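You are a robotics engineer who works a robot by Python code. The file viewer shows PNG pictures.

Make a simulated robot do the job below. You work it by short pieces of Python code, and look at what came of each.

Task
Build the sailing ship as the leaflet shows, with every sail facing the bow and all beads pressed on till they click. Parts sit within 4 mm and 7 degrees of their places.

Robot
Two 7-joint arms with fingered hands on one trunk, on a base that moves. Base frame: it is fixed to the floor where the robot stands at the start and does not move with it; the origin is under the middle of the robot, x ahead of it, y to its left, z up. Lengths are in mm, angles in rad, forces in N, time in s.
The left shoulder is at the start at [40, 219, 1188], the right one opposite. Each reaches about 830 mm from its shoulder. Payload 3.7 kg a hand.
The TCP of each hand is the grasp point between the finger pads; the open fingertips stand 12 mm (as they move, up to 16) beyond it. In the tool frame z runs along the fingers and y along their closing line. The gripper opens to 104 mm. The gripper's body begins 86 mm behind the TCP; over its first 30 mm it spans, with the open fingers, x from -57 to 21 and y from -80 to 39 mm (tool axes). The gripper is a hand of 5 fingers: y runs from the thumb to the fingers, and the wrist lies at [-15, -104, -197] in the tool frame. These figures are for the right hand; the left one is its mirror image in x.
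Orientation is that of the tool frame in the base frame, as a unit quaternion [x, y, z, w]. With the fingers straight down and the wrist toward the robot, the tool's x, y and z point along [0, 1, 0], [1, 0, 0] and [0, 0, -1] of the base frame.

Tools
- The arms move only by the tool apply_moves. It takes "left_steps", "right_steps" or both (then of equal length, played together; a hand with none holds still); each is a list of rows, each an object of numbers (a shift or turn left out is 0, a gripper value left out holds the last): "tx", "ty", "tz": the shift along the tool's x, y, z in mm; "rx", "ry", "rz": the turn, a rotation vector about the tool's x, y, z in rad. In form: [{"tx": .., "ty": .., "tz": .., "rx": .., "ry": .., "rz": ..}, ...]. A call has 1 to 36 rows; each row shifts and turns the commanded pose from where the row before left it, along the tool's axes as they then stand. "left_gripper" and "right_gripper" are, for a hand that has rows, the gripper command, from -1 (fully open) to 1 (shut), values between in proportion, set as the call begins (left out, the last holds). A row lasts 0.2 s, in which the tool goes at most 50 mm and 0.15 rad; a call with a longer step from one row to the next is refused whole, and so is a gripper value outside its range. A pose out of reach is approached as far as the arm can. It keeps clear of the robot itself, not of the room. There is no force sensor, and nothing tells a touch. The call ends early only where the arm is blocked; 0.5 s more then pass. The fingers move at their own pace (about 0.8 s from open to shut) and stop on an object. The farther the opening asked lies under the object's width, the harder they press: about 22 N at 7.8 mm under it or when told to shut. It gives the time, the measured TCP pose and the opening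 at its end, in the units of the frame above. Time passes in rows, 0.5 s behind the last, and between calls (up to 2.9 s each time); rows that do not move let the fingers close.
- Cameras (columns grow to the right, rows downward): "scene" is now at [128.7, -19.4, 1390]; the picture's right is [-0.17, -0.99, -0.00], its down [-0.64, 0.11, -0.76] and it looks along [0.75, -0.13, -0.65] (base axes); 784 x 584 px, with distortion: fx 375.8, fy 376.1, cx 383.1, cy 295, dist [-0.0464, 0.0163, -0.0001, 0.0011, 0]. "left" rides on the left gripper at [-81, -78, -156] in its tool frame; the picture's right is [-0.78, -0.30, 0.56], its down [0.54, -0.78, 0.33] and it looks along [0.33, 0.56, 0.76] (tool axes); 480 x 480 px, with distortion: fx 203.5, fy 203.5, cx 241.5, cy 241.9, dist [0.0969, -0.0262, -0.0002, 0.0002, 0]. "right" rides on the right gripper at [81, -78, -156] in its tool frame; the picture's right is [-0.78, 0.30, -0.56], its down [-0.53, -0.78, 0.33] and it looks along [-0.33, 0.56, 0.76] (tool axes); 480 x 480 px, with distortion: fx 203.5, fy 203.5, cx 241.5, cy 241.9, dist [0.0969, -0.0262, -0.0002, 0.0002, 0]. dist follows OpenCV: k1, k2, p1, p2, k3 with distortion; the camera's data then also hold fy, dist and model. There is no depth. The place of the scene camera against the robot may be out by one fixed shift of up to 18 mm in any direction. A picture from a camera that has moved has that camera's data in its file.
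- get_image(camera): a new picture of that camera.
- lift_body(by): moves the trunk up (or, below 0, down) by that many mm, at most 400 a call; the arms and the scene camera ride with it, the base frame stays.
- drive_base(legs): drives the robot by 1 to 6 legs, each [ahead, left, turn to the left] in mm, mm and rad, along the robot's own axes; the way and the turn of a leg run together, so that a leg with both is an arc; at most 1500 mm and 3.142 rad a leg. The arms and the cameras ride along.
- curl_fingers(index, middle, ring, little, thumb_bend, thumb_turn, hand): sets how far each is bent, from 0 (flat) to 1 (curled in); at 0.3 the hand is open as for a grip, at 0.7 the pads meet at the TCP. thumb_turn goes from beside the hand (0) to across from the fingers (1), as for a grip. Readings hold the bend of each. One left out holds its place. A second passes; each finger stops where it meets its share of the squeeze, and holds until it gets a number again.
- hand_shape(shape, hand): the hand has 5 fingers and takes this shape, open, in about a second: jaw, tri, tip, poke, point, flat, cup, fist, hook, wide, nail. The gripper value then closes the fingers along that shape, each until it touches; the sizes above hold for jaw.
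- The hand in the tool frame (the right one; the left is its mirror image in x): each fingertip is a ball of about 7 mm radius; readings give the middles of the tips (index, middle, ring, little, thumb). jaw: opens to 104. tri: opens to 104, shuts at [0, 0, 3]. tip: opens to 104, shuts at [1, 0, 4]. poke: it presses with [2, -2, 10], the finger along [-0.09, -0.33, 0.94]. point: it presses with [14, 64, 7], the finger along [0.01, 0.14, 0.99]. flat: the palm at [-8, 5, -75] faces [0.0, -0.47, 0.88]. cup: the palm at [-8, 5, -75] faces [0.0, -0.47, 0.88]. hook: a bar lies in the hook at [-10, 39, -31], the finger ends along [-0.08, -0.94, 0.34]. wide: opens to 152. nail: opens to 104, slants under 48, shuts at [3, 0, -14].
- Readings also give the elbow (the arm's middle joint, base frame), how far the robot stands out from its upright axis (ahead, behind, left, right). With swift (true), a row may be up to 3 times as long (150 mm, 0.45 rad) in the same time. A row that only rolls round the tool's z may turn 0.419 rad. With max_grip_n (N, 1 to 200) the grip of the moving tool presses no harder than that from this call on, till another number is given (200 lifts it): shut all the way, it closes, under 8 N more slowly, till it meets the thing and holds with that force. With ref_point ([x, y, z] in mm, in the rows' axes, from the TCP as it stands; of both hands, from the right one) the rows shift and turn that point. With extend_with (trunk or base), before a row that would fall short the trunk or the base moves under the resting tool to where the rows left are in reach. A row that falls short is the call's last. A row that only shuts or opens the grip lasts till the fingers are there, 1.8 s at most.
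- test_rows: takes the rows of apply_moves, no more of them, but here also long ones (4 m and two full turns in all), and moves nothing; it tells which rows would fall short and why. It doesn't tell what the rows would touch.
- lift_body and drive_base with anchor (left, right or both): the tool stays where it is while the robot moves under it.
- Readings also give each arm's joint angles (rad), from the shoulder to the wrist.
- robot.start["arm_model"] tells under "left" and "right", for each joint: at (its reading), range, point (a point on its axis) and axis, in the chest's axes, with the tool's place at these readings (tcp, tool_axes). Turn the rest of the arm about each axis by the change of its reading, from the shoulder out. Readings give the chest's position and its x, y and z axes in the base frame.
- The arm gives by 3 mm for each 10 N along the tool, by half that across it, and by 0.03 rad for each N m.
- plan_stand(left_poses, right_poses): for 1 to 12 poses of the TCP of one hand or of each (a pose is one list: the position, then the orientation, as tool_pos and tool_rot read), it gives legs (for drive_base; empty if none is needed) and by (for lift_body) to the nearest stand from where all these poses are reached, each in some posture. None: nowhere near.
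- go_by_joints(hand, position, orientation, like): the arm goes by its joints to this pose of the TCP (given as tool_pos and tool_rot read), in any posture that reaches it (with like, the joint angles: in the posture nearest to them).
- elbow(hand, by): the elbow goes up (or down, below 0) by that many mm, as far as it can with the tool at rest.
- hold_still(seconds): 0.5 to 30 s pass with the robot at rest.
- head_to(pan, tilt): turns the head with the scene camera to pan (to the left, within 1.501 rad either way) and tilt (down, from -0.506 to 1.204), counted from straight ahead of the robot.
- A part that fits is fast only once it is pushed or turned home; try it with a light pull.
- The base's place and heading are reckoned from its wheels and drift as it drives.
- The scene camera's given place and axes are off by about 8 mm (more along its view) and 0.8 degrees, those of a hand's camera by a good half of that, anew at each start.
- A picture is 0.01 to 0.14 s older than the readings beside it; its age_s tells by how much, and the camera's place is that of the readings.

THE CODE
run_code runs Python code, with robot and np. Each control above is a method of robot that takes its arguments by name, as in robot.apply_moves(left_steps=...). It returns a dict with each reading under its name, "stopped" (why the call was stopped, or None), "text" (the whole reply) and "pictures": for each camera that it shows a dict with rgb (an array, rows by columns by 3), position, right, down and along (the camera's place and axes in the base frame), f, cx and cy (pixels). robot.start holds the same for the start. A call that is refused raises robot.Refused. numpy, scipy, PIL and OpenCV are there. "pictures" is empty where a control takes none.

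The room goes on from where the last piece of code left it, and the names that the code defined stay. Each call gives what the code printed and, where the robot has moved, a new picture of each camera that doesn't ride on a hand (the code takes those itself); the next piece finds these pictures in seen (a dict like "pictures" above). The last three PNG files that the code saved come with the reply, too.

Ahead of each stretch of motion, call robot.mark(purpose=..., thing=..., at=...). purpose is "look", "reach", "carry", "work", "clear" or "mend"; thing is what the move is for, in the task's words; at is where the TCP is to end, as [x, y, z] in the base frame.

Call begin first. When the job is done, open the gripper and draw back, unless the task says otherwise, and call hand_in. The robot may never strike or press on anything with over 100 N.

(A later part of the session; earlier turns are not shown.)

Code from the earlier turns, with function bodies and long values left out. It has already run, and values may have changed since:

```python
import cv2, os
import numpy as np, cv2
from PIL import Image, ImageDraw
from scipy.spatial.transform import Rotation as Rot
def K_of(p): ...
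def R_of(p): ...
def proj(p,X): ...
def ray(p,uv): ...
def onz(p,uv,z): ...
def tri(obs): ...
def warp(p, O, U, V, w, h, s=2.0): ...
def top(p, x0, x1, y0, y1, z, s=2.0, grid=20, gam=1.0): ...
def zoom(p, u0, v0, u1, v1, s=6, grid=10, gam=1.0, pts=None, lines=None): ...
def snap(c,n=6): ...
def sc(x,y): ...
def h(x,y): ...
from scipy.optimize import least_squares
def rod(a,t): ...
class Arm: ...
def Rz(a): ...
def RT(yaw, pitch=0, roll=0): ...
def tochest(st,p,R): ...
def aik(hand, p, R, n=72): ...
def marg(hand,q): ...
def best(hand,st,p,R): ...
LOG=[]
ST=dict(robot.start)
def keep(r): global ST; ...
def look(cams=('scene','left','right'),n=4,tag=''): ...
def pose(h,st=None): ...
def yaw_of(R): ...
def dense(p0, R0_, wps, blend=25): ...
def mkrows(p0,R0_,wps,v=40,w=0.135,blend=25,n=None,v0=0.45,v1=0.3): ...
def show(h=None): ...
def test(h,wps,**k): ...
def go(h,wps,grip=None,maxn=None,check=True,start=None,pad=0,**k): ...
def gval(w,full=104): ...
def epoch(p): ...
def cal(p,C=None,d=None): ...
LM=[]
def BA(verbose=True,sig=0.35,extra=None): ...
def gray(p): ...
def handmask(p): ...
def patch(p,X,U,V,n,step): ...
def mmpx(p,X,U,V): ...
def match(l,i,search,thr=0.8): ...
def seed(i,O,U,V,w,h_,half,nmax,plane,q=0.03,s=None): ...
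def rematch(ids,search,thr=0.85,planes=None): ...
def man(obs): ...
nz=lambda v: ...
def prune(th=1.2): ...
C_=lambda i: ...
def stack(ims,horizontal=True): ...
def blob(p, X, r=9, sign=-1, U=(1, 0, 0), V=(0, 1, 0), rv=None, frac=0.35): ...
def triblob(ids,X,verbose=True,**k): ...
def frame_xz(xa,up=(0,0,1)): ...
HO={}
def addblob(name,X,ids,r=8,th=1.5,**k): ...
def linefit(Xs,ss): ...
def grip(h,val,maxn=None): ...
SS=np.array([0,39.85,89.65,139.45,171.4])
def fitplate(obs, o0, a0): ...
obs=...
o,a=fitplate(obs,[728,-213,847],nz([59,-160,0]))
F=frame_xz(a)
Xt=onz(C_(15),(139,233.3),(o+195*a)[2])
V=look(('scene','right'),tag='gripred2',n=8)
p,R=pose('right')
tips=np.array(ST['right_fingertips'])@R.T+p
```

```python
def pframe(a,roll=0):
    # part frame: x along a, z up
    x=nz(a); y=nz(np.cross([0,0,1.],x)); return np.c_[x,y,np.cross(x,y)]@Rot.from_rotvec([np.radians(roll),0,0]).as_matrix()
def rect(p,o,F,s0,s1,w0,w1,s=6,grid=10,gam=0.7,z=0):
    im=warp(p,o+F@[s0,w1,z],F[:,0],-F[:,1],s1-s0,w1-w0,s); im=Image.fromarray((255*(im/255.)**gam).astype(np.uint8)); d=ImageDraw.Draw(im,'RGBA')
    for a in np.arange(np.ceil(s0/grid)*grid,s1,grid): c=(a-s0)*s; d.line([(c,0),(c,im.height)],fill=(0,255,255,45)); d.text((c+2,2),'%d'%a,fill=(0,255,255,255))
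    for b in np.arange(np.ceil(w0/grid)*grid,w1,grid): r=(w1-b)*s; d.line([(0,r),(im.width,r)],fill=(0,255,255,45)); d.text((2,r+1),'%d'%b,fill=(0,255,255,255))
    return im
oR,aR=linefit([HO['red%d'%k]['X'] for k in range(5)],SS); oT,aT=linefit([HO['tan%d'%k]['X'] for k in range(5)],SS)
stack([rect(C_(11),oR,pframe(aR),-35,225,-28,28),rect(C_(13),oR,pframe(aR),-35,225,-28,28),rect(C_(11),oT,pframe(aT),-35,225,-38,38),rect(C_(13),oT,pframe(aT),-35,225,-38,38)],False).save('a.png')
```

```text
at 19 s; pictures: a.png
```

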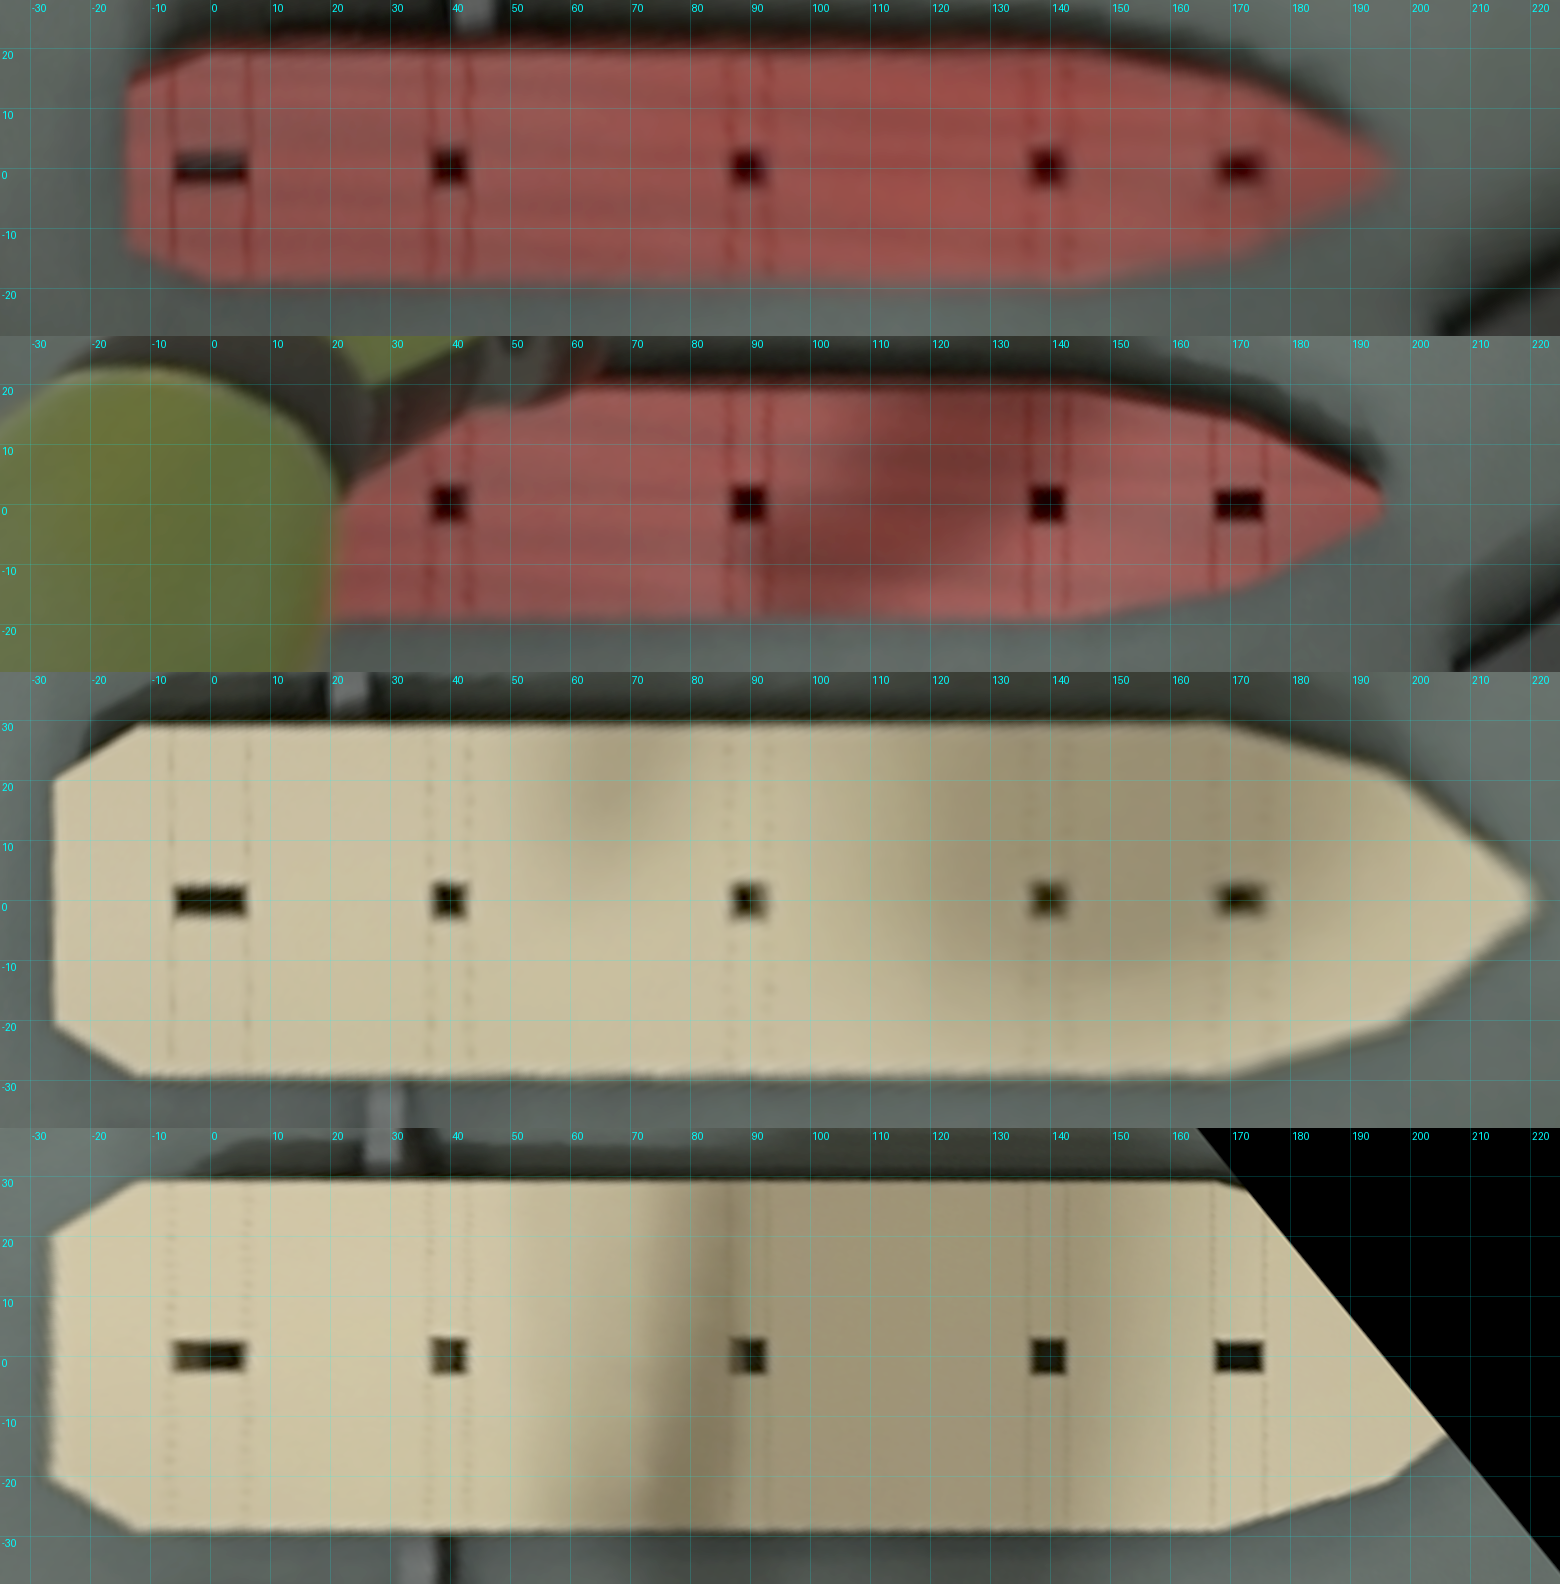

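```python
lib7=r'''
from scipy import ndimage as ndi
def prism(poly,z0,z1,vert=True):
    # convex prism, poly ccw; edges (A,B,n1,n2)
    poly=np.array(poly,float); n=len(poly); E=[]; N=[]
    for i in range(n):
        d=poly[(i+1)%n]-poly[i]; N.append(nz([d[1],-d[0],0]))
    for i in range(n):
        a,b=poly[i],poly[(i+1)%n]
        E.append((np.r_[a,z1],np.r_[b,z1],np.array([0,0,1.]),N[i])); E.append((np.r_[a,z0],np.r_[b,z0],np.array([0,0,-1.]),N[i]))
        if vert: E.append((np.r_[a,z0],np.r_[a,z1],N[i],N[i-1]))
    return E
def rectp(cx,cy,lx,ly): return [(cx-lx/2,cy-ly/2),(cx+lx/2,cy-ly/2),(cx+lx/2,cy+ly/2),(cx-lx/2,cy+ly/2)]
def box(cx,cy,lx,ly,z0,z1): return prism(rectp(cx,cy,lx,ly),z0,z1)
def hole(cx,cy,lx,ly,z=0):
    q=rectp(cx,cy,lx,ly); u=np.array([0,0,1.]); return [(np.r_[q[i],z],np.r_[q[(i+1)%4],z],u,u) for i in range(4)]
def sym(h): return [(s,-w) for s,w in h]+[(s,w) for s,w in h[::-1]]
def vis(p,E,o,F):
    c=F.T@(np.array(p['position'])-o)
    return [e for e in E if (c-(e[0]+e[1])/2)@e[2]>0 or (c-(e[0]+e[1])/2)@e[3]>0]
def wire(p,E,o,F): return [[o+F@(e[0]+t*(e[1]-e[0])) for t in np.linspace(0,1,6)] for e in vis(p,E,o,F)]
def fimg(p):
    r=p.get('raw',p)
    if 'f32' not in r: r['f32']=cv2.GaussianBlur((r['rgb'].astype(np.float32)/255)**1.0,(0,0),0.4)
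    return r['f32']
def edgeobs(p,E,o,F,rng=2.5,minG=0.02,mask=None,sp_=1.5):
    c=F.T@(np.array(p['position'])-o); PX=[];DX=[];ID=[]
    for k,e in enumerate(E):
        m=c-(e[0]+e[1])/2; v1,v2=nz(m)@e[2],nz(m)@e[3]
        if max(v1,v2)<0.05: continue
        u=proj(p,np.array([o+F@e[0],o+F@e[1]])); Lp=np.linalg.norm(u[1]-u[0])
        if Lp<2.2 or Lp>2000: continue
        n=max(1,int((Lp-2)/sp_)); t=(1+(np.arange(n)+.5)/n*(Lp-2))/Lp
        PX.append(e[0]+t[:,None]*(e[1]-e[0])); DX.append(np.tile(nz(e[1]-e[0]),(n,1))); ID.append(np.c_[np.full(n,k),t])
    if not PX: return None
    PX=np.vstack(PX);DX=np.vstack(DX);ID=np.vstack(ID)
    u=proj(p,o+PX@F.T); d=proj(p,o+(PX+0.2*DX)@F.T)-u; d/=np.linalg.norm(d,axis=1)[:,None]; nn=np.c_[-d[:,1],d[:,0]]
    ts=np.arange(-rng-.5,rng+.51,0.125); G=(u[:,None]+ts[None,:,None]*nn[:,None]).astype(np.float32)
    im=fimg(p); pr=sum(cv2.remap(im,G[...,0]+np.float32(k*d[:,0:1]),G[...,1]+np.float32(k*d[:,1:2]),cv2.INTER_CUBIC) for k in (-.6,0,.6))/3
    g=np.linalg.norm(pr[:,8:]-pr[:,:-8],axis=2); tt=ts[4:-4]
    loc=np.zeros_like(g,bool); loc[:,1:-1]=(g[:,1:-1]>=g[:,2:])&(g[:,1:-1]>=g[:,:-2])
    sc_=g*loc*np.exp(-(tt/rng)**2*1.2); k=sc_.argmax(1); ok=sc_.max(1)>minG
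    H,W=im.shape[:2]; ok&=(u[:,0]>3)&(u[:,1]>3)&(u[:,0]<W-4)&(u[:,1]<H-4)
    if mask is not None:
        ui=np.clip(np.round(u).astype(int),0,[W-1,H-1]); ok&=mask[ui[:,1],ui[:,0]]>0
    return PX[ok],nn[ok],(u+tt[k][:,None]*nn)[ok],ID[ok]
def fitpose(ps,E,o,F,free=(1,1,1,1,1,1),masks=None,rngs=(3,2,1.5,1.2),c=None,verbose=True,prior=None,minG=0.02):
    # free: x,y,z (world), rx,ry,rz (world) about point c (part frame)
    o=np.array(o,float); F=np.array(F); fr=np.array(free,bool); c=np.zeros(3) if c is None else np.array(c,float)
    o0,F0=o.copy(),F.copy()
    for rng in rngs:
        OB=[edgeobs(p,E,o,F,rng,minG,mask=(masks[j] if masks else None)) for j,p in enumerate(ps)]
        def upd(x):
            v=np.zeros(6); v[fr]=x; F2=Rot.from_rotvec(v[3:]/100).as_matrix()@F; return o+F@c+v[:3]-F2@c,F2
        def f(x):
            o2,F2=upd(x); r=[((proj(p,o2+ob[0]@F2.T)-ob[2])*ob[1]).sum(1) for p,ob in zip(ps,OB) if ob is not None]
            if prior is not None: r.append(0.3*np.r_[(o2+F2@c-o0-F0@c),np.degrees(Rot.from_matrix(F2@F0.T).as_rotvec())]/np.array(prior))
            return np.concatenate(r)
        s=least_squares(f,np.zeros(fr.sum()),loss='cauchy',f_scale=max(0.3,rng*0.25),diff_step=None); o,F=upd(s.x)
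    if verbose:
        try: sd=np.sqrt(np.diag(np.linalg.inv(s.jac.T@s.jac)))*0.5
        except Exception: sd=0
        print('fit n',[0 if ob is None else len(ob[0]) for ob in OB],'med %.2f'%np.median(np.abs(s.fun)),'sd',np.round(sd,2),'| o',np.round(o,2),'ypr',np.round(Rot.from_matrix(F).as_euler('ZYX',degrees=True),2))
    return o,F
def view(p,E,o,F,s=None,pad=12,gam=0.6,size=800,extra=None,pts=None,draw=True):
    Ls=wire(p,E,o,F)+(extra or []); u=proj(p,np.array(Ls).reshape(-1,3)); H,W=p['rgb'].shape[:2]
    u0,v0=np.maximum(np.floor(u.min(0)-pad),0); u1,v1=np.minimum(np.ceil(u.max(0)+pad),[W,H]); s=s or size/max(u1-u0,v1-v0)
    return zoom(p,u0,v0,u1,v1,s=s,gam=gam,lines=Ls if draw else None,grid=20,pts=pts)
def pmask(p,polys):
    m=np.ones(p['rgb'].shape[:2],np.uint8)
    for q in polys: cv2.fillPoly(m,[np.array(q,np.int32)],0)
    return m
def colmask(p,test,d=2):
    r=p['rgb'].astype(float); return ndi.binary_dilation(test(r[...,0],r[...,1],r[...,2]),iterations=d).astype(np.uint8)
'''
open('lib7.py','w').write(lib7); exec(lib7)
HOLES=hole(0,0,12.4,5.3)+sum([hole(s,0,6.2,6.2) for s in SS[1:4]],[])+hole(SS[4],0,8.4,5.3)
REDP=sym([(-14,13.3),(0,19),(143.5,19),(171,13.7),(195,1.5)]); TANP=sym([(-26,20.3),(-12,29),(168,29),(196,21),(220,2)])
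MRED=prism(REDP,-10,0)+HOLES; MTAN=prism(TANP,-10,0)+HOLES
o0,F0=fitpose([C_(11),C_(9),C_(7)],MRED,oR,pframe(aR),c=(86,0,0))
i1,i2=V['scene']['id'],V['right']['id']
mR=pmask(C_(i2),[[(250,330),(252,300),(270,277),(300,262),(400,262),(400,400)],[(220,330),(220,292),(256,292),(256,330)],[(232,240),(232,263),(262,270),(262,240)]])
mS=pmask(C_(i1),[[(538,340),(538,370),(552,372),(552,400),(600,400),(604,340)]])
o,F=fitpose([C_(i1),C_(i2)],MRED,o,pframe(a),masks=[mS,mR],c=(86,0,0),rngs=(5,3,2,1.5,1.2))
p,R=pose('right'); tips=np.array(ST['right_fingertips'])@R.T+p; print(np.round((tips-o)@F,1)[[0,1,4]])
stack([view(C_(i1),MRED,o,F,size=900),view(C_(i2),MRED,o,F,size=900)]).save('a.png')
```

```text
fit n [260, 195, 266] med 0.16 sd [0.05 0.08 0.12 0.25 0.67 0.09] | o [ 750.37 -221.38  854.51] ypr [-77.38   2.98   0.18]
fit n [152, 198] med 0.16 sd [0.1  0.14 0.18 0.27 0.48 0.14] | o [ 730.19 -212.79  848.94] ypr [-71.     0.23  16.52]
[[104.5 -21.8   4.6]
 [ 87.6 -21.5   4.9]
 [102.2  24.9  -7.1]]
at 19 s; pictures: a.png
```

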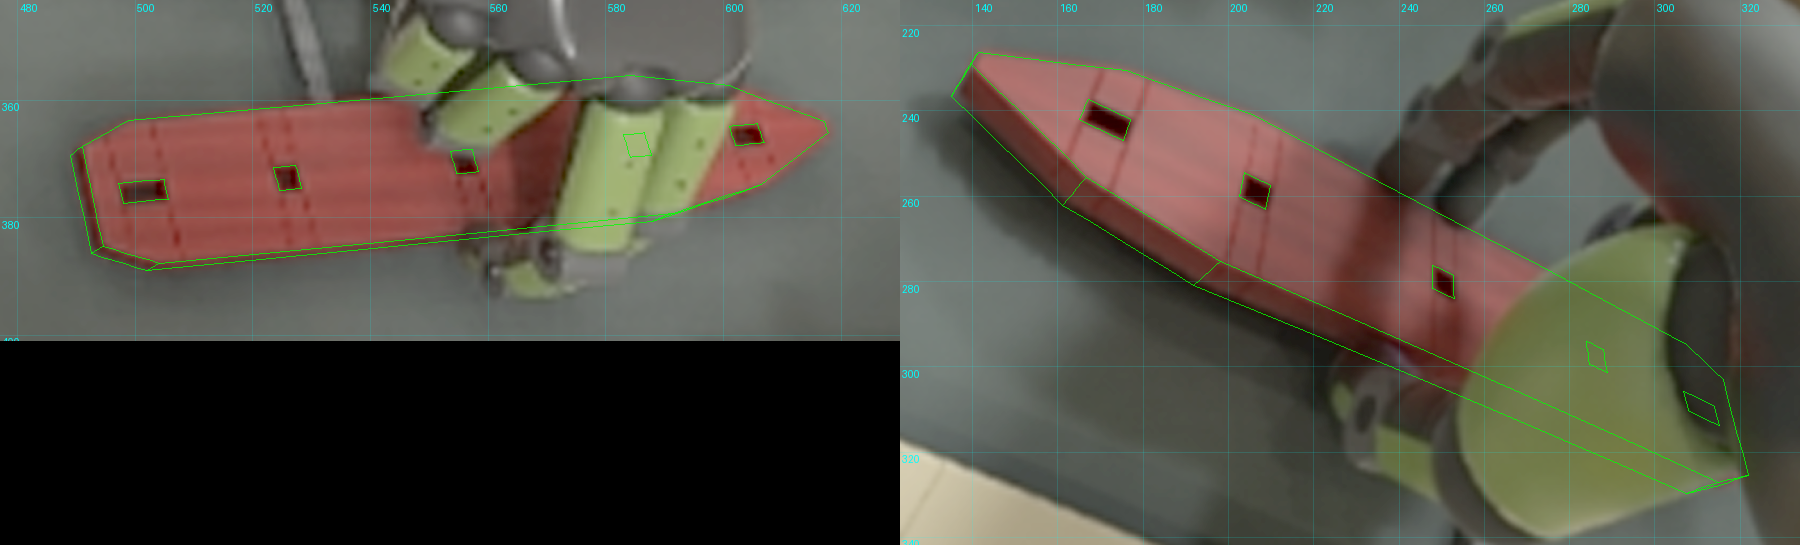

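```python
robot.mark(purpose='mend',thing='red hull plate',at=pose('right')[0].tolist())
grip('right',gval(62)); r=keep(robot.hold_still(seconds=0.5)); show('right'); print(ST['right_fingertips'])
V=look(('scene','right'),tag='regripred',n=6); i1,i2=V['scene']['id'],V['right']['id']
stack([zoom(C_(i1),480,335,630,410,s=6,gam=0.6),zoom(C_(i2),120,200,320,350,s=4.5,gam=0.6)]).save('a.png')
```

```text
right [ 770.5 -303.9  850.9] yaw -167.7 z-axis [-0.01   0.052 -0.999] w 63.9 q [ 1.69  1.26 -2.17  1.63 -1.12  1.57  0.58] elbow [698.3, -471.2, 1184.8]
t 20.3 stopped None chest [292.3, -122.5, 1185.1]
[[9.5, 42.5, 3.6], [-9.0, 37.2, 3.8], [-24.7, -7.2, -55.6], [-36.6, -7.3, -62.2], [0.2, -37.6, 2.6]]
right [ 770.  -304.2  850.5] yaw -167.7 z-axis [-0.013  0.051 -0.999] w 60.2 q [ 1.69  1.26 -2.18  1.63 -1.12  1.57  0.58] elbow [699.8, -472.3, 1186.6]
t 20.8 stopped None chest [292.1, -122.7, 1185.1]
[[9.4, 36.6, 2.7], [-8.8, 37.9, 3.8], [-24.7, -7.2, -55.6], [-36.4, -7.4, -62.6], [0.8, -39.4, 3.4]]
at 21 s; pictures: scene, a.png
```

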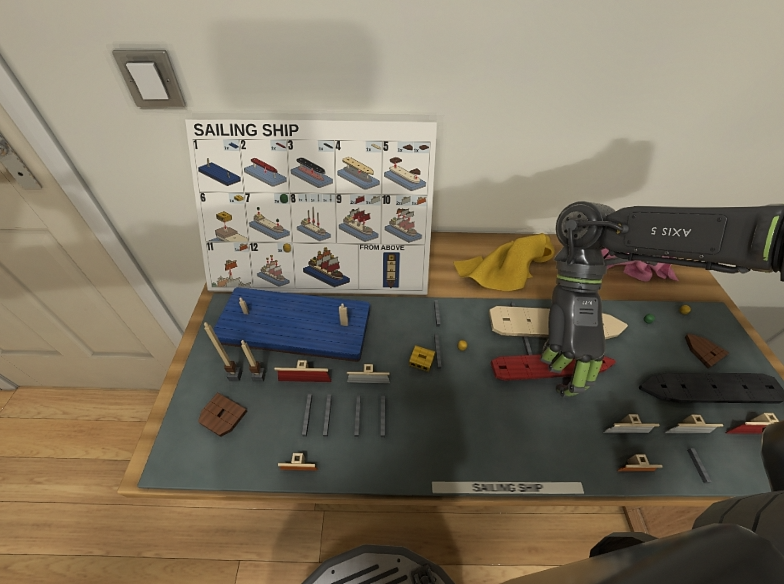

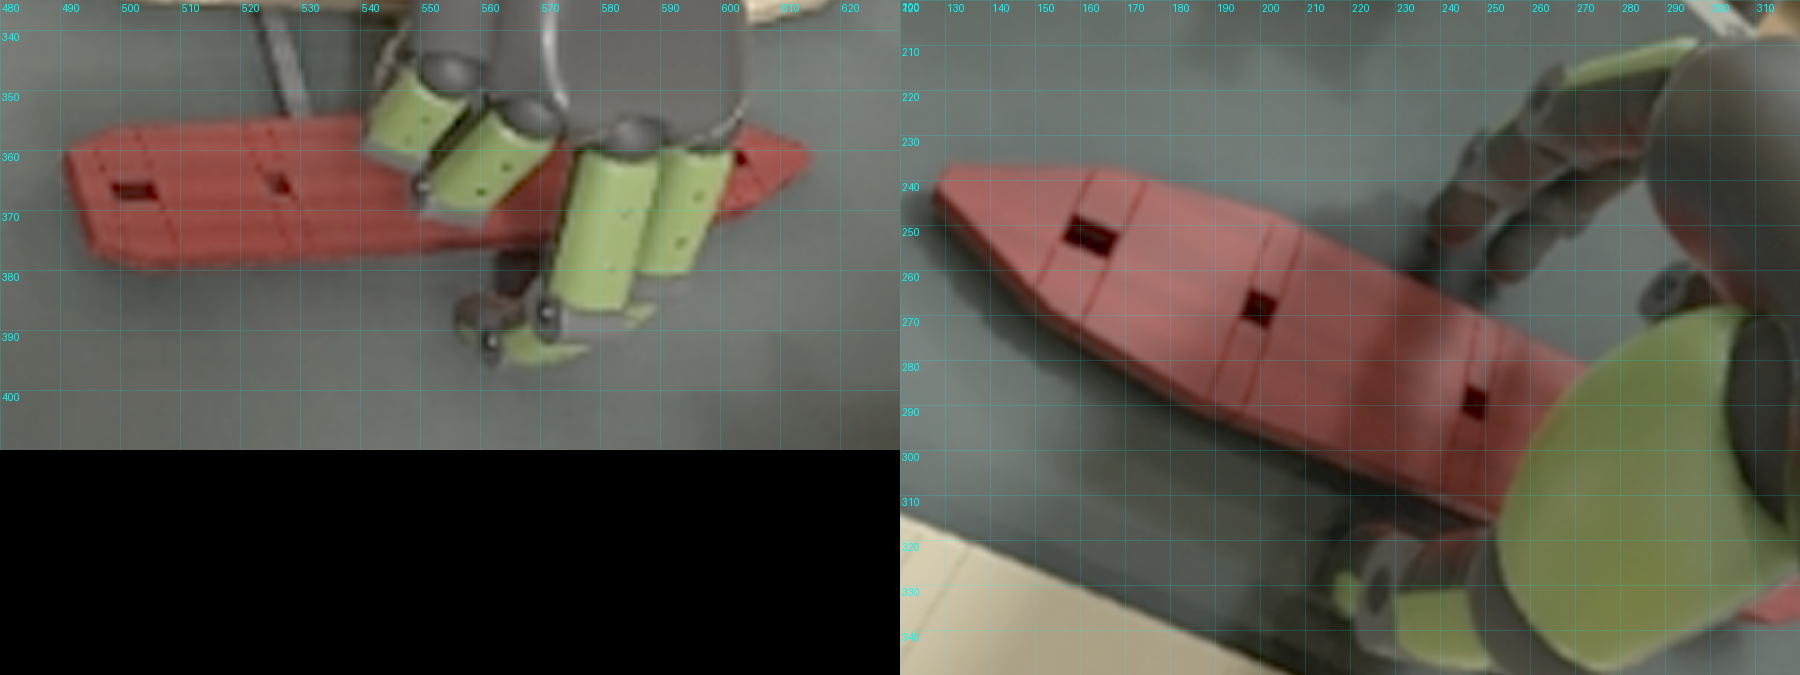

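```python
obs=[(i1,0,(502.5,366.7)),(i1,1,(526.7,365.7)),(i2,2,(247.7,289.7)),(i2,3,(199.8,268.7)),(i2,4,(162.3,252.7))]
o,a=fitplate(obs,o,F[:,0])
mR=pmask(C_(i2),[[(250,340),(252,305),(270,280),(300,262),(400,262),(400,400)],[(215,340),(215,315),(256,315),(256,340)]])
mS=pmask(C_(i1),[[(538,340),(538,366),(552,374),(570,374),(570,400),(600,400),(604,340)]])
o,F=fitpose([C_(i1),C_(i2)],MRED,o,pframe(a),masks=[mS,mR],c=(86,0,0),rngs=(4,3,2,1.5,1.2))
p,R=pose('right'); tips=np.array(ST['right_fingertips'])@R.T+p; print(np.round((tips-o)@F,1)[[0,1,4]], np.round(tips[[0,1,4]],1))
print('lowest corners',np.round([(o+F@[s,w,-10])[2] for s,w in REDP],1))
print('rail end',onz(C_(i1),(530,354),840), 'plate y of it',F.T@(onz(C_(16),(531,359),840)-o))
stack([view(C_(i1),MRED,o,F,size=900),view(C_(i2),MRED,o,F,size=900)]).save('a.png')
```

```text
o [ 742.6 -212.2  854.9] dir -71.13 tilt -2.80 res [-0.3  0.1 -0.5 -0.4  0.2 -0.3 -0.  -0.  -0.4 -0. ]
fit n [160, 296] med 0.21 sd [0.08 0.1  0.19 0.31 0.65 0.14] | o [ 742.46 -212.32  855.27] ypr [-71.41   3.49   0.93]
[[101.3 -40.6  -1.1]
 [ 83.1 -39.9  -2.3]
 [101.1  35.9  -2.7]] [[ 736.2 -321.   847.4]
 [ 731.1 -303.5  847.2]
 [ 808.6 -296.4  847. ]]
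lowest corners [845.9 845.  836.2 834.6 833.4 833.4 835.1 836.9 845.6 846.4]
rail end [ 787.63639161 -260.42655291  840.        ] plate y of it [ 58.97438114  17.59633153 -11.98505232]
at 21 s; pictures: a.png
```

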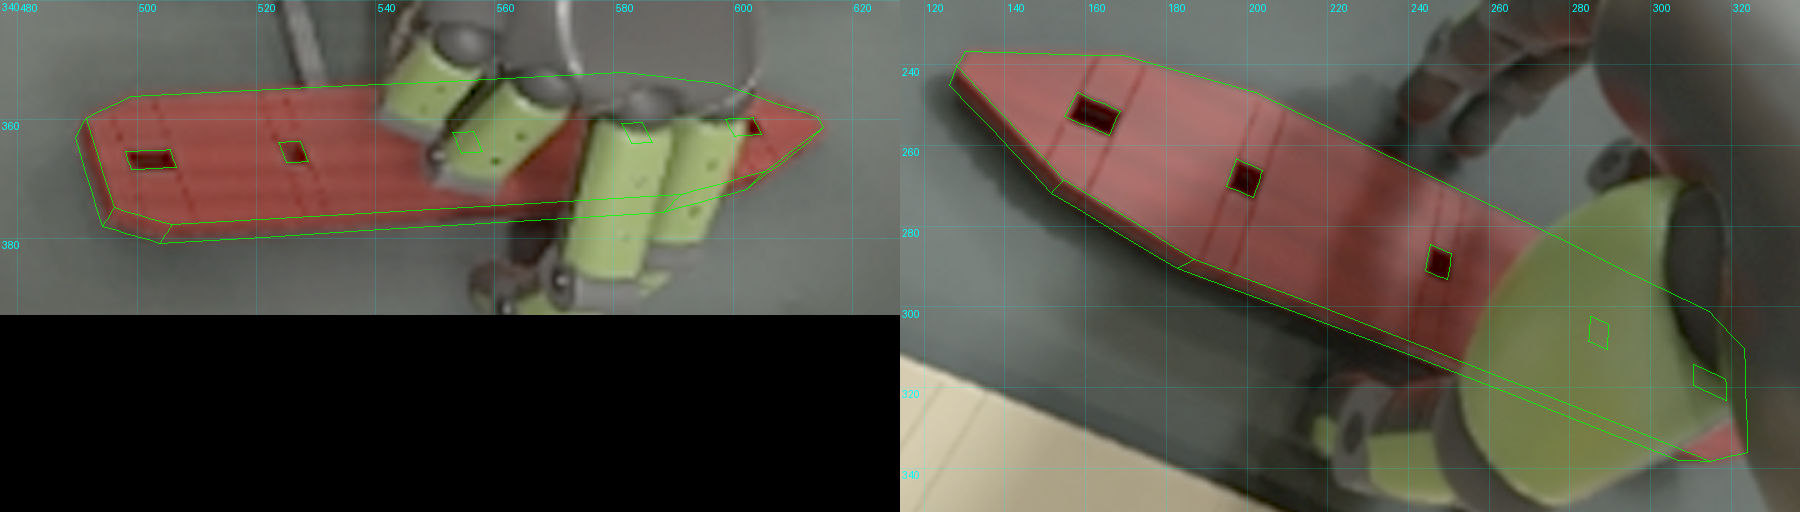

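```python
Rg=frame_xz(F[:,0]); pg=o+F@[92,0,-2.3]; print(pg)
robot.mark(purpose='mend',thing='red hull plate',at=pg.tolist())
go('right',[(pg,Rg)],grip=gval(48),n=3,pad=1); print(ST['right_fingertips'])
def grip(h,val,maxn=None,pad=0):
    kw={h+'_gripper':float(val),h+'_steps':[{'tz':0.0}]*(1+pad)}
    if maxn: kw['max_grip_n']=maxn
    r=keep(robot.apply_moves(**kw)); show(h); print(ST[h+'_fingertips']); return r
grip('right',gval(30),14,pad=3)
V=look(('scene','right'),tag='gripred3',n=6); i1,i2=V['scene']['id'],V['right']['id']
mR=pmask(C_(i2),[[(250,340),(252,300),(270,277),(300,262),(400,262),(400,400)],[(215,340),(215,300),(256,300),(256,340)]])
mS=pmask(C_(i1),[[(538,340),(538,366),(548,374),(548,400),(600,400),(604,340)]])
o,F=fitpose([C_(i1),C_(i2)],MRED,o,F,masks=[mS,mR],c=(86,0,0),rngs=(5,4,3,2,1.5,1.2))
p,R=pose('right'); tips=np.array(ST['right_fingertips'])@R.T+p; print(np.round((tips-o)@F,1)[[0,1,4]])
stack([view(C_(i1),MRED,o,F,size=800),view(C_(i2),MRED,o,F,size=800)]).save('a.png')
```

```text
[ 771.72446742 -299.21790448  847.36825322]
right [ 769.8 -298.5  849.5] yaw -161.2 z-axis [-0.031  0.059 -0.998] w 42.4 q [ 1.68  1.23 -2.17  1.63 -1.15  1.59  0.51] elbow [706.8, -463.5, 1187.6]
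t 22.1 stopped None chest [291.4, -121.8, 1186.5]
[[9.4, 30.8, 3.7], [-8.6, 28.0, 3.9], [-25.4, -6.7, -61.1], [-36.5, -7.8, -67.3], [0.3, -27.2, 3.3]]
right [ 769.3 -300.2  851.2] yaw -161.2 z-axis [-0.028  0.06  -0.998] w 35.2 q [ 1.68  1.23 -2.17  1.63 -1.15  1.59  0.51] elbow [706.8, -463.5, 1187.6]
t 23.5 stopped None chest [291.0, -121.9, 1186.5]
[[8.6, 26.3, 4.3], [-8.7, 25.1, 3.6], [-25.0, -5.3, -64.9], [-36.8, -5.0, -70.6], [1.4, -23.6, 2.6]]
fit n [117, 99] med 0.24 sd [0.17 0.17 0.31 0.64 1.13 0.24] | o [ 741.13 -211.29  859.17] ypr [-72.22   6.55   4.08]
[[102.8 -26.5   1. ]
 [ 85.5 -25.6   0.8]
 [ 94.7  23.2  -1.7]]
at 24 s; pictures: scene, a.png
```

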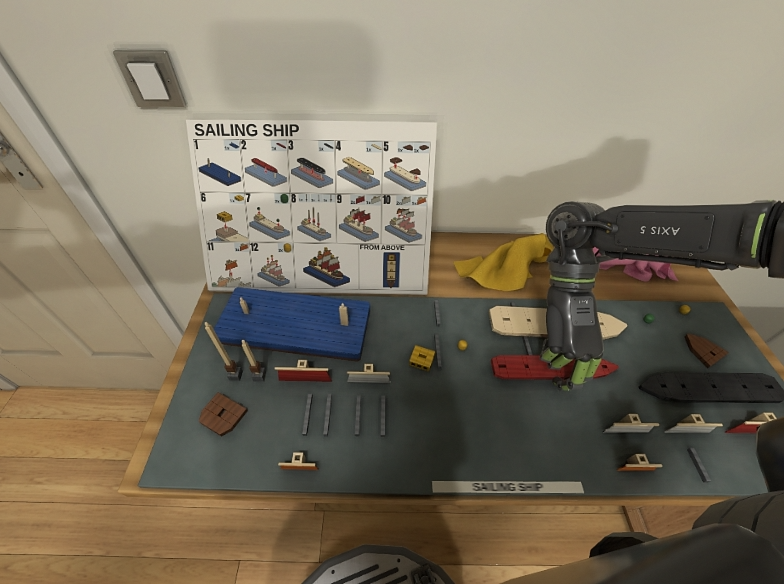

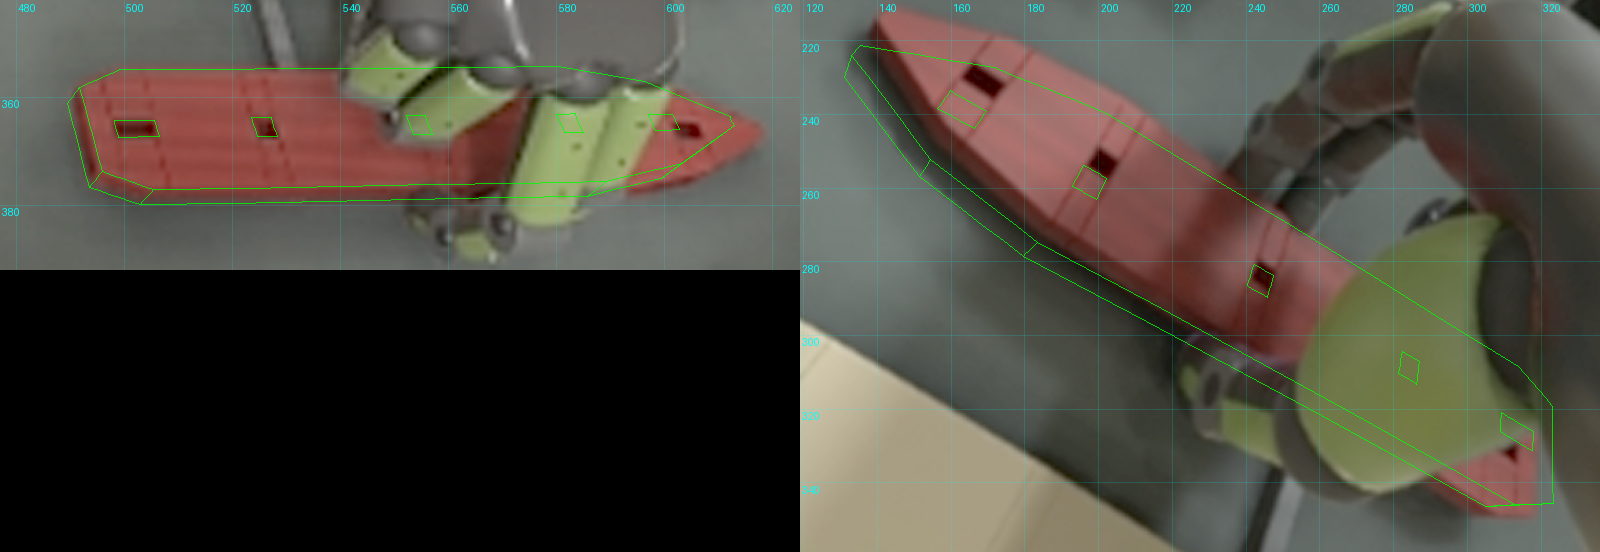

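```python
obs=[(i1,0,(502.3,365.7)),(i1,1,(526,365.6)),(i1,4,(604,366)),(i2,2,(244,284.3)),(i2,3,(201,252.7)),(i2,4,(168.3,230.3))]
o,a=fitplate(obs,o,F[:,0])
o,F=fitpose([C_(i1),C_(i2)],MRED,o,pframe(a,5),masks=[mS,mR],c=(86,0,0),rngs=(3,2,2,1.5,1.2))
p,R=pose('right'); tips=np.array(ST['right_fingertips'])@R.T+p; print(np.round((tips-o)@F,1)[[0,1,4]],np.round(tips[[0,1,4]],1))
print('lowest corners',np.round([(o+F@[s,w,-10])[2] for s,w in REDP],1))
for k in range(5):
    u=proj(C_(i2),HO['tan%d'%k]['X'])
    if 10<u.min() and u.max()<470: print(np.round(blob(C_(i2),HO['tan%d'%k]['X'])-u,1))
stack([view(C_(i2),MRED,o,F,size=900),zoom(C_(i2),210,220,310,350,s=7,gam=0.5,pts=tips)]).save('a.png')
```

```text
o [ 744.6 -210.6  854. ] dir -75.36 tilt -2.85 res [-1.2 -0.2 -0.5  0.  -0.3 -0.2  0.2 -1.1 -0.2  0.  -0.2 -0.2]
fit n [132, 244] med 0.19 sd [0.11 0.17 0.21 0.27 0.59 0.17] | o [ 744.11 -211.1   855.2 ] ypr [-75.19   3.46   5.38]
[[103.  -24.2  -0.2]
 [ 85.7 -24.1   0.6]
 [ 92.4  25.   -3.6]] [[ 747.  -316.5  846.5]
 [ 742.6 -299.8  848.4]
 [ 792.  -293.8  848.3]]
lowest corners [844.9 843.5 834.8 833.6 833.3 833.6 836.2 838.4 847.  847.4]
[0.3 0.9]
[0.5 0.8]
[0.7 1. ]
[1.3 1.1]
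[1.9 1.6]
at 24 s; pictures: a.png
```

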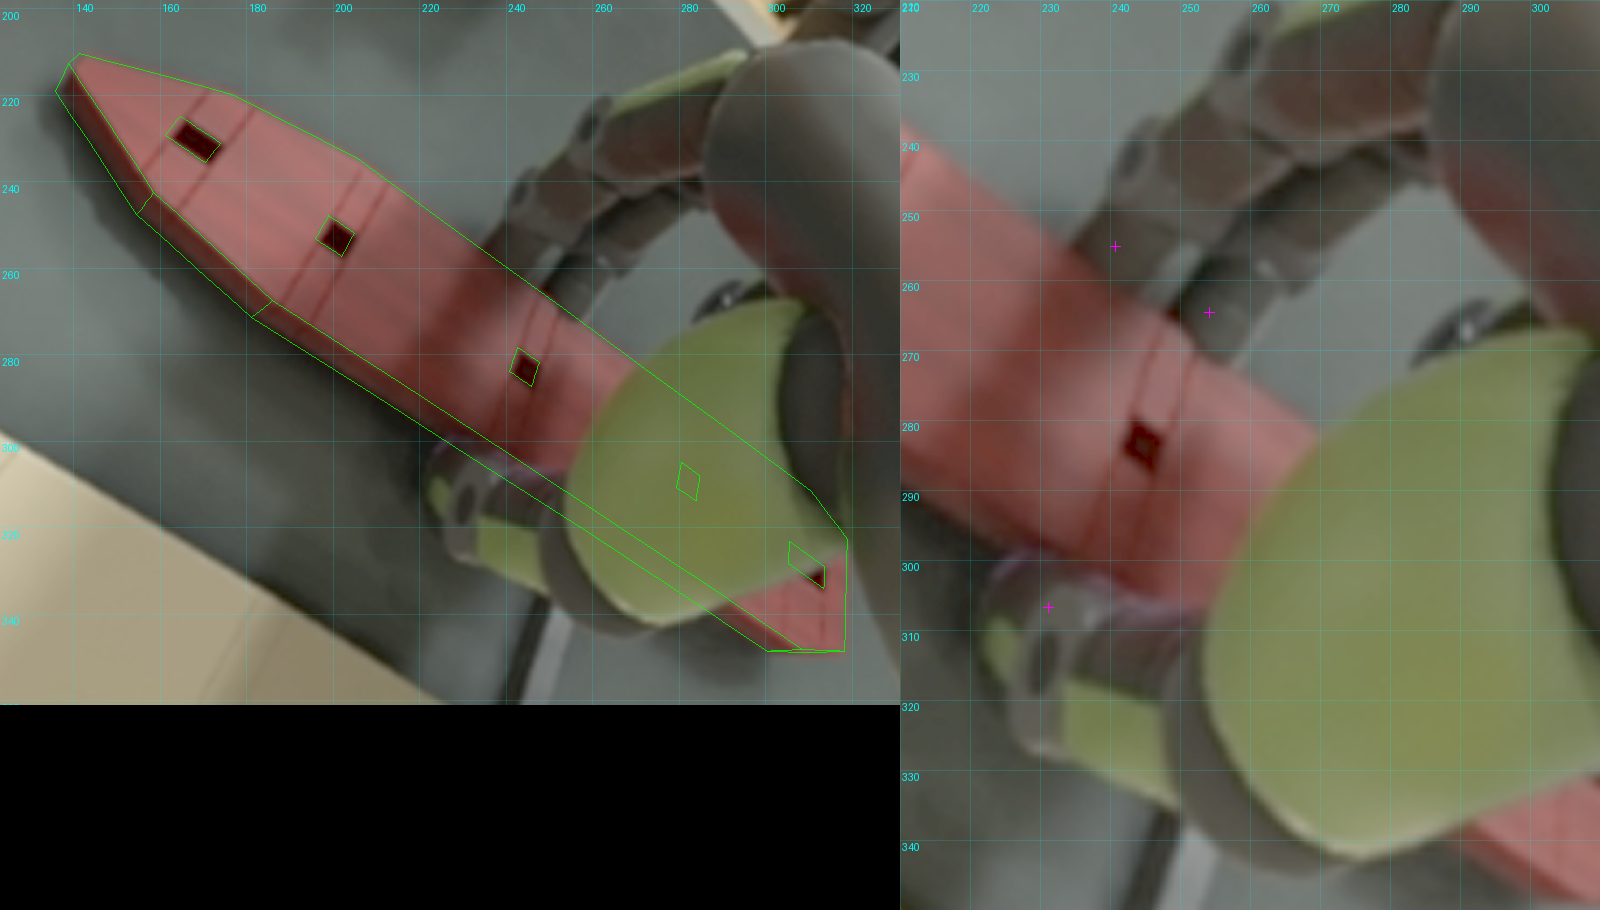

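```python
print('mast tall top',tri([(C_(7),(205.5,323.3)),(C_(8),(626*.6,162*.6+1)),(C_(0),(196.7,301.2))]))
print('mast short top',tri([(C_(7),(242.4,341.3)),(C_(8),(676*.6,166*.6+1)),(C_(0),(226.3,313))]))
print('base corners',tri([(C_(7),(369.3,302.5)),(C_(0),(308,279.8)),(C_(2),(660/7,612/7))])[0],tri([(C_(7),(360,354.8)),(C_(0),(314.7,311.8)),(C_(2),(428/7,808/7))])[0])
def cyl(cx,cy,r,z0,z1,p,o,F):
    # silhouette lines of an upright pin for this view
    c=F.T@(np.array(p['position'])-o)-[cx,cy,0]; n=nz([c[0],c[1],0]); t=np.array([-n[1],n[0],0])
    return [(np.array([cx,cy,z0])+s*r*t,np.array([cx,cy,z1])+s*r*t,n,n) for s in (-1,1)]
def MBASE(h0=47,h1=35,w0=11.4,w1=7.4,t=4.4): return box(0,0,w0,t,0,h0)+box(SS[4],0,w1,t,0,h1)
oB=np.array([758.5,51,860.]); FB=Rz(96.1)
ims=[view(C_(i),box(0,0,11.4,4.4,0,47),oB,FB,size=450,pad=8) for i in (7,8,2,6)]+[view(C_(i),box(SS[4],0,7.4,4.4,0,35),oB,FB,size=450,pad=8) for i in (7,8,1,0)]
stack([stack(ims[:4]),stack(ims[4:])],False).save('a.png')
```

```text
mast tall top (array([638.52735407, 195.0339325 , 974.95144592]), [array([0.3, 0.7]), array([-0.5, -0.8]), array([-0.2,  0.2])])
mast short top (array([646.83324556, 158.33940935, 934.56882829]), [array([0.1, 0.6]), array([-0.5, -1. ]), array([-0.1,  0.4])])
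base corners [815.44272116  21.58284434 861.72182024] [710.67920618  10.03035776 859.63560488]
at 24 s; pictures: none, as the robot has not moved
```

```python
print(os.path.exists('a.png'))
stack([stack(ims[:4]),stack(ims[4:])],False).save('b.png')
```

```text
True
at 24 s; pictures: none, as the robot has not moved
```

View /workdir/runs/start0/b.png

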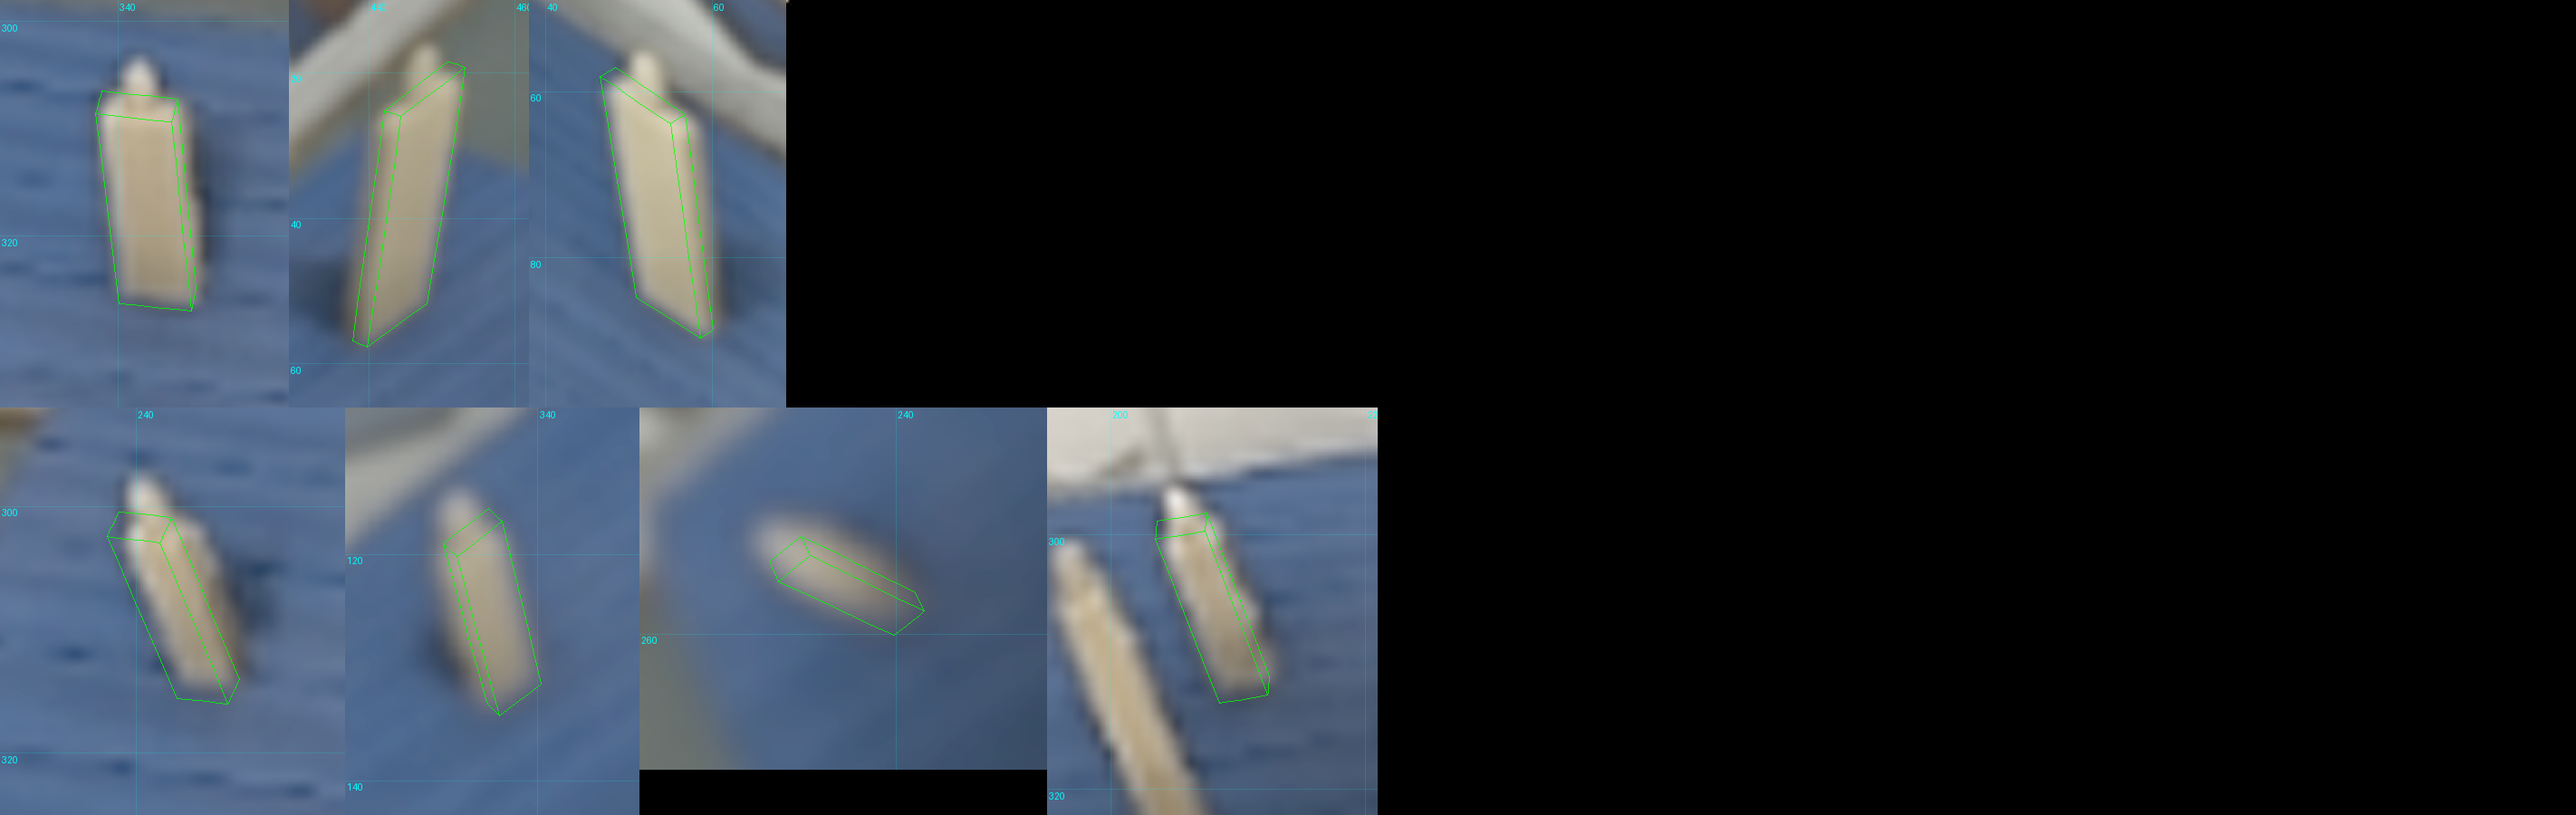

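```python
def sil(p,E,o,F,keep_top=False):
    c=F.T@(np.array(p['position'])-o); out=[]
    for e in E:
        m=c-(e[0]+e[1])/2
        if (m@e[2]>0)!=(m@e[3]>0) or (e[2] is e[3]): out.append(e)
    return out
_edgeobs=edgeobs
def edgeobs(p,E,o,F,*a,**k):
    return _edgeobs(p,E(p,o,F) if callable(E) else E,o,F,*a,**k)
_wire=wire
def wire(p,E,o,F): return _wire(p,E(p,o,F) if callable(E) else E,o,F)
PEGS=lambda p,o,F: sil(p,MBASE(46,34,11.8,7.8,4.7),o,F)
oB,FB=fitpose([C_(i) for i in (7,8,2,0,3,10,12,14)],PEGS,oB,FB,free=(1,1,1,0,0,1),rngs=(2,1.5,1.2))
print(oB+FB@[SS[4],0,0])
robot.mark(purpose='carry',thing='red hull plate',at=(oB+FB@[92,0,8]).tolist())
p,R=pose('right')
go('right',[(p+[0,0,40],R)],v=14,v0=0.3); print(ST['right_fingertips'])
V=look(('scene','right'),tag='liftred',n=6); i1,i2=V['scene']['id'],V['right']['id']
p2,R2=pose('right'); Tr=(R.T@(o-p),R.T@F)
o2,F2=p2+R2@Tr[0],R2@Tr[1]
stack([view(C_(i1),MRED,o2,F2,size=800),view(C_(i2),MRED,o2,F2,size=800)]).save('a.png')
```

```text
fit n [44, 70, 40, 30, 57, 45, 45, 44] med 0.17 sd [0.2  0.09 0.32 0.15] | o [760.18  50.97 859.61] ypr [95.58  0.    0.  ]
[743.51678739 221.55569733 859.60975766]
right [ 771.1 -298.4  886.4] yaw -161.2 z-axis [-0.019  0.066 -0.998] w 34.0 q [ 1.75  1.28 -2.13  1.69 -1.15  1.69  0.56] elbow [696.7, -475.8, 1197.2]
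t 25.2 stopped None chest [292.8, -121.8, 1184.7]
[[8.8, 24.3, 3.9], [-8.2, 24.2, 2.7], [-25.2, -4.3, -65.0], [-37.3, -5.5, -71.0], [0.3, -24.6, 3.2]]
at 25 s; pictures: scene, a.png
```

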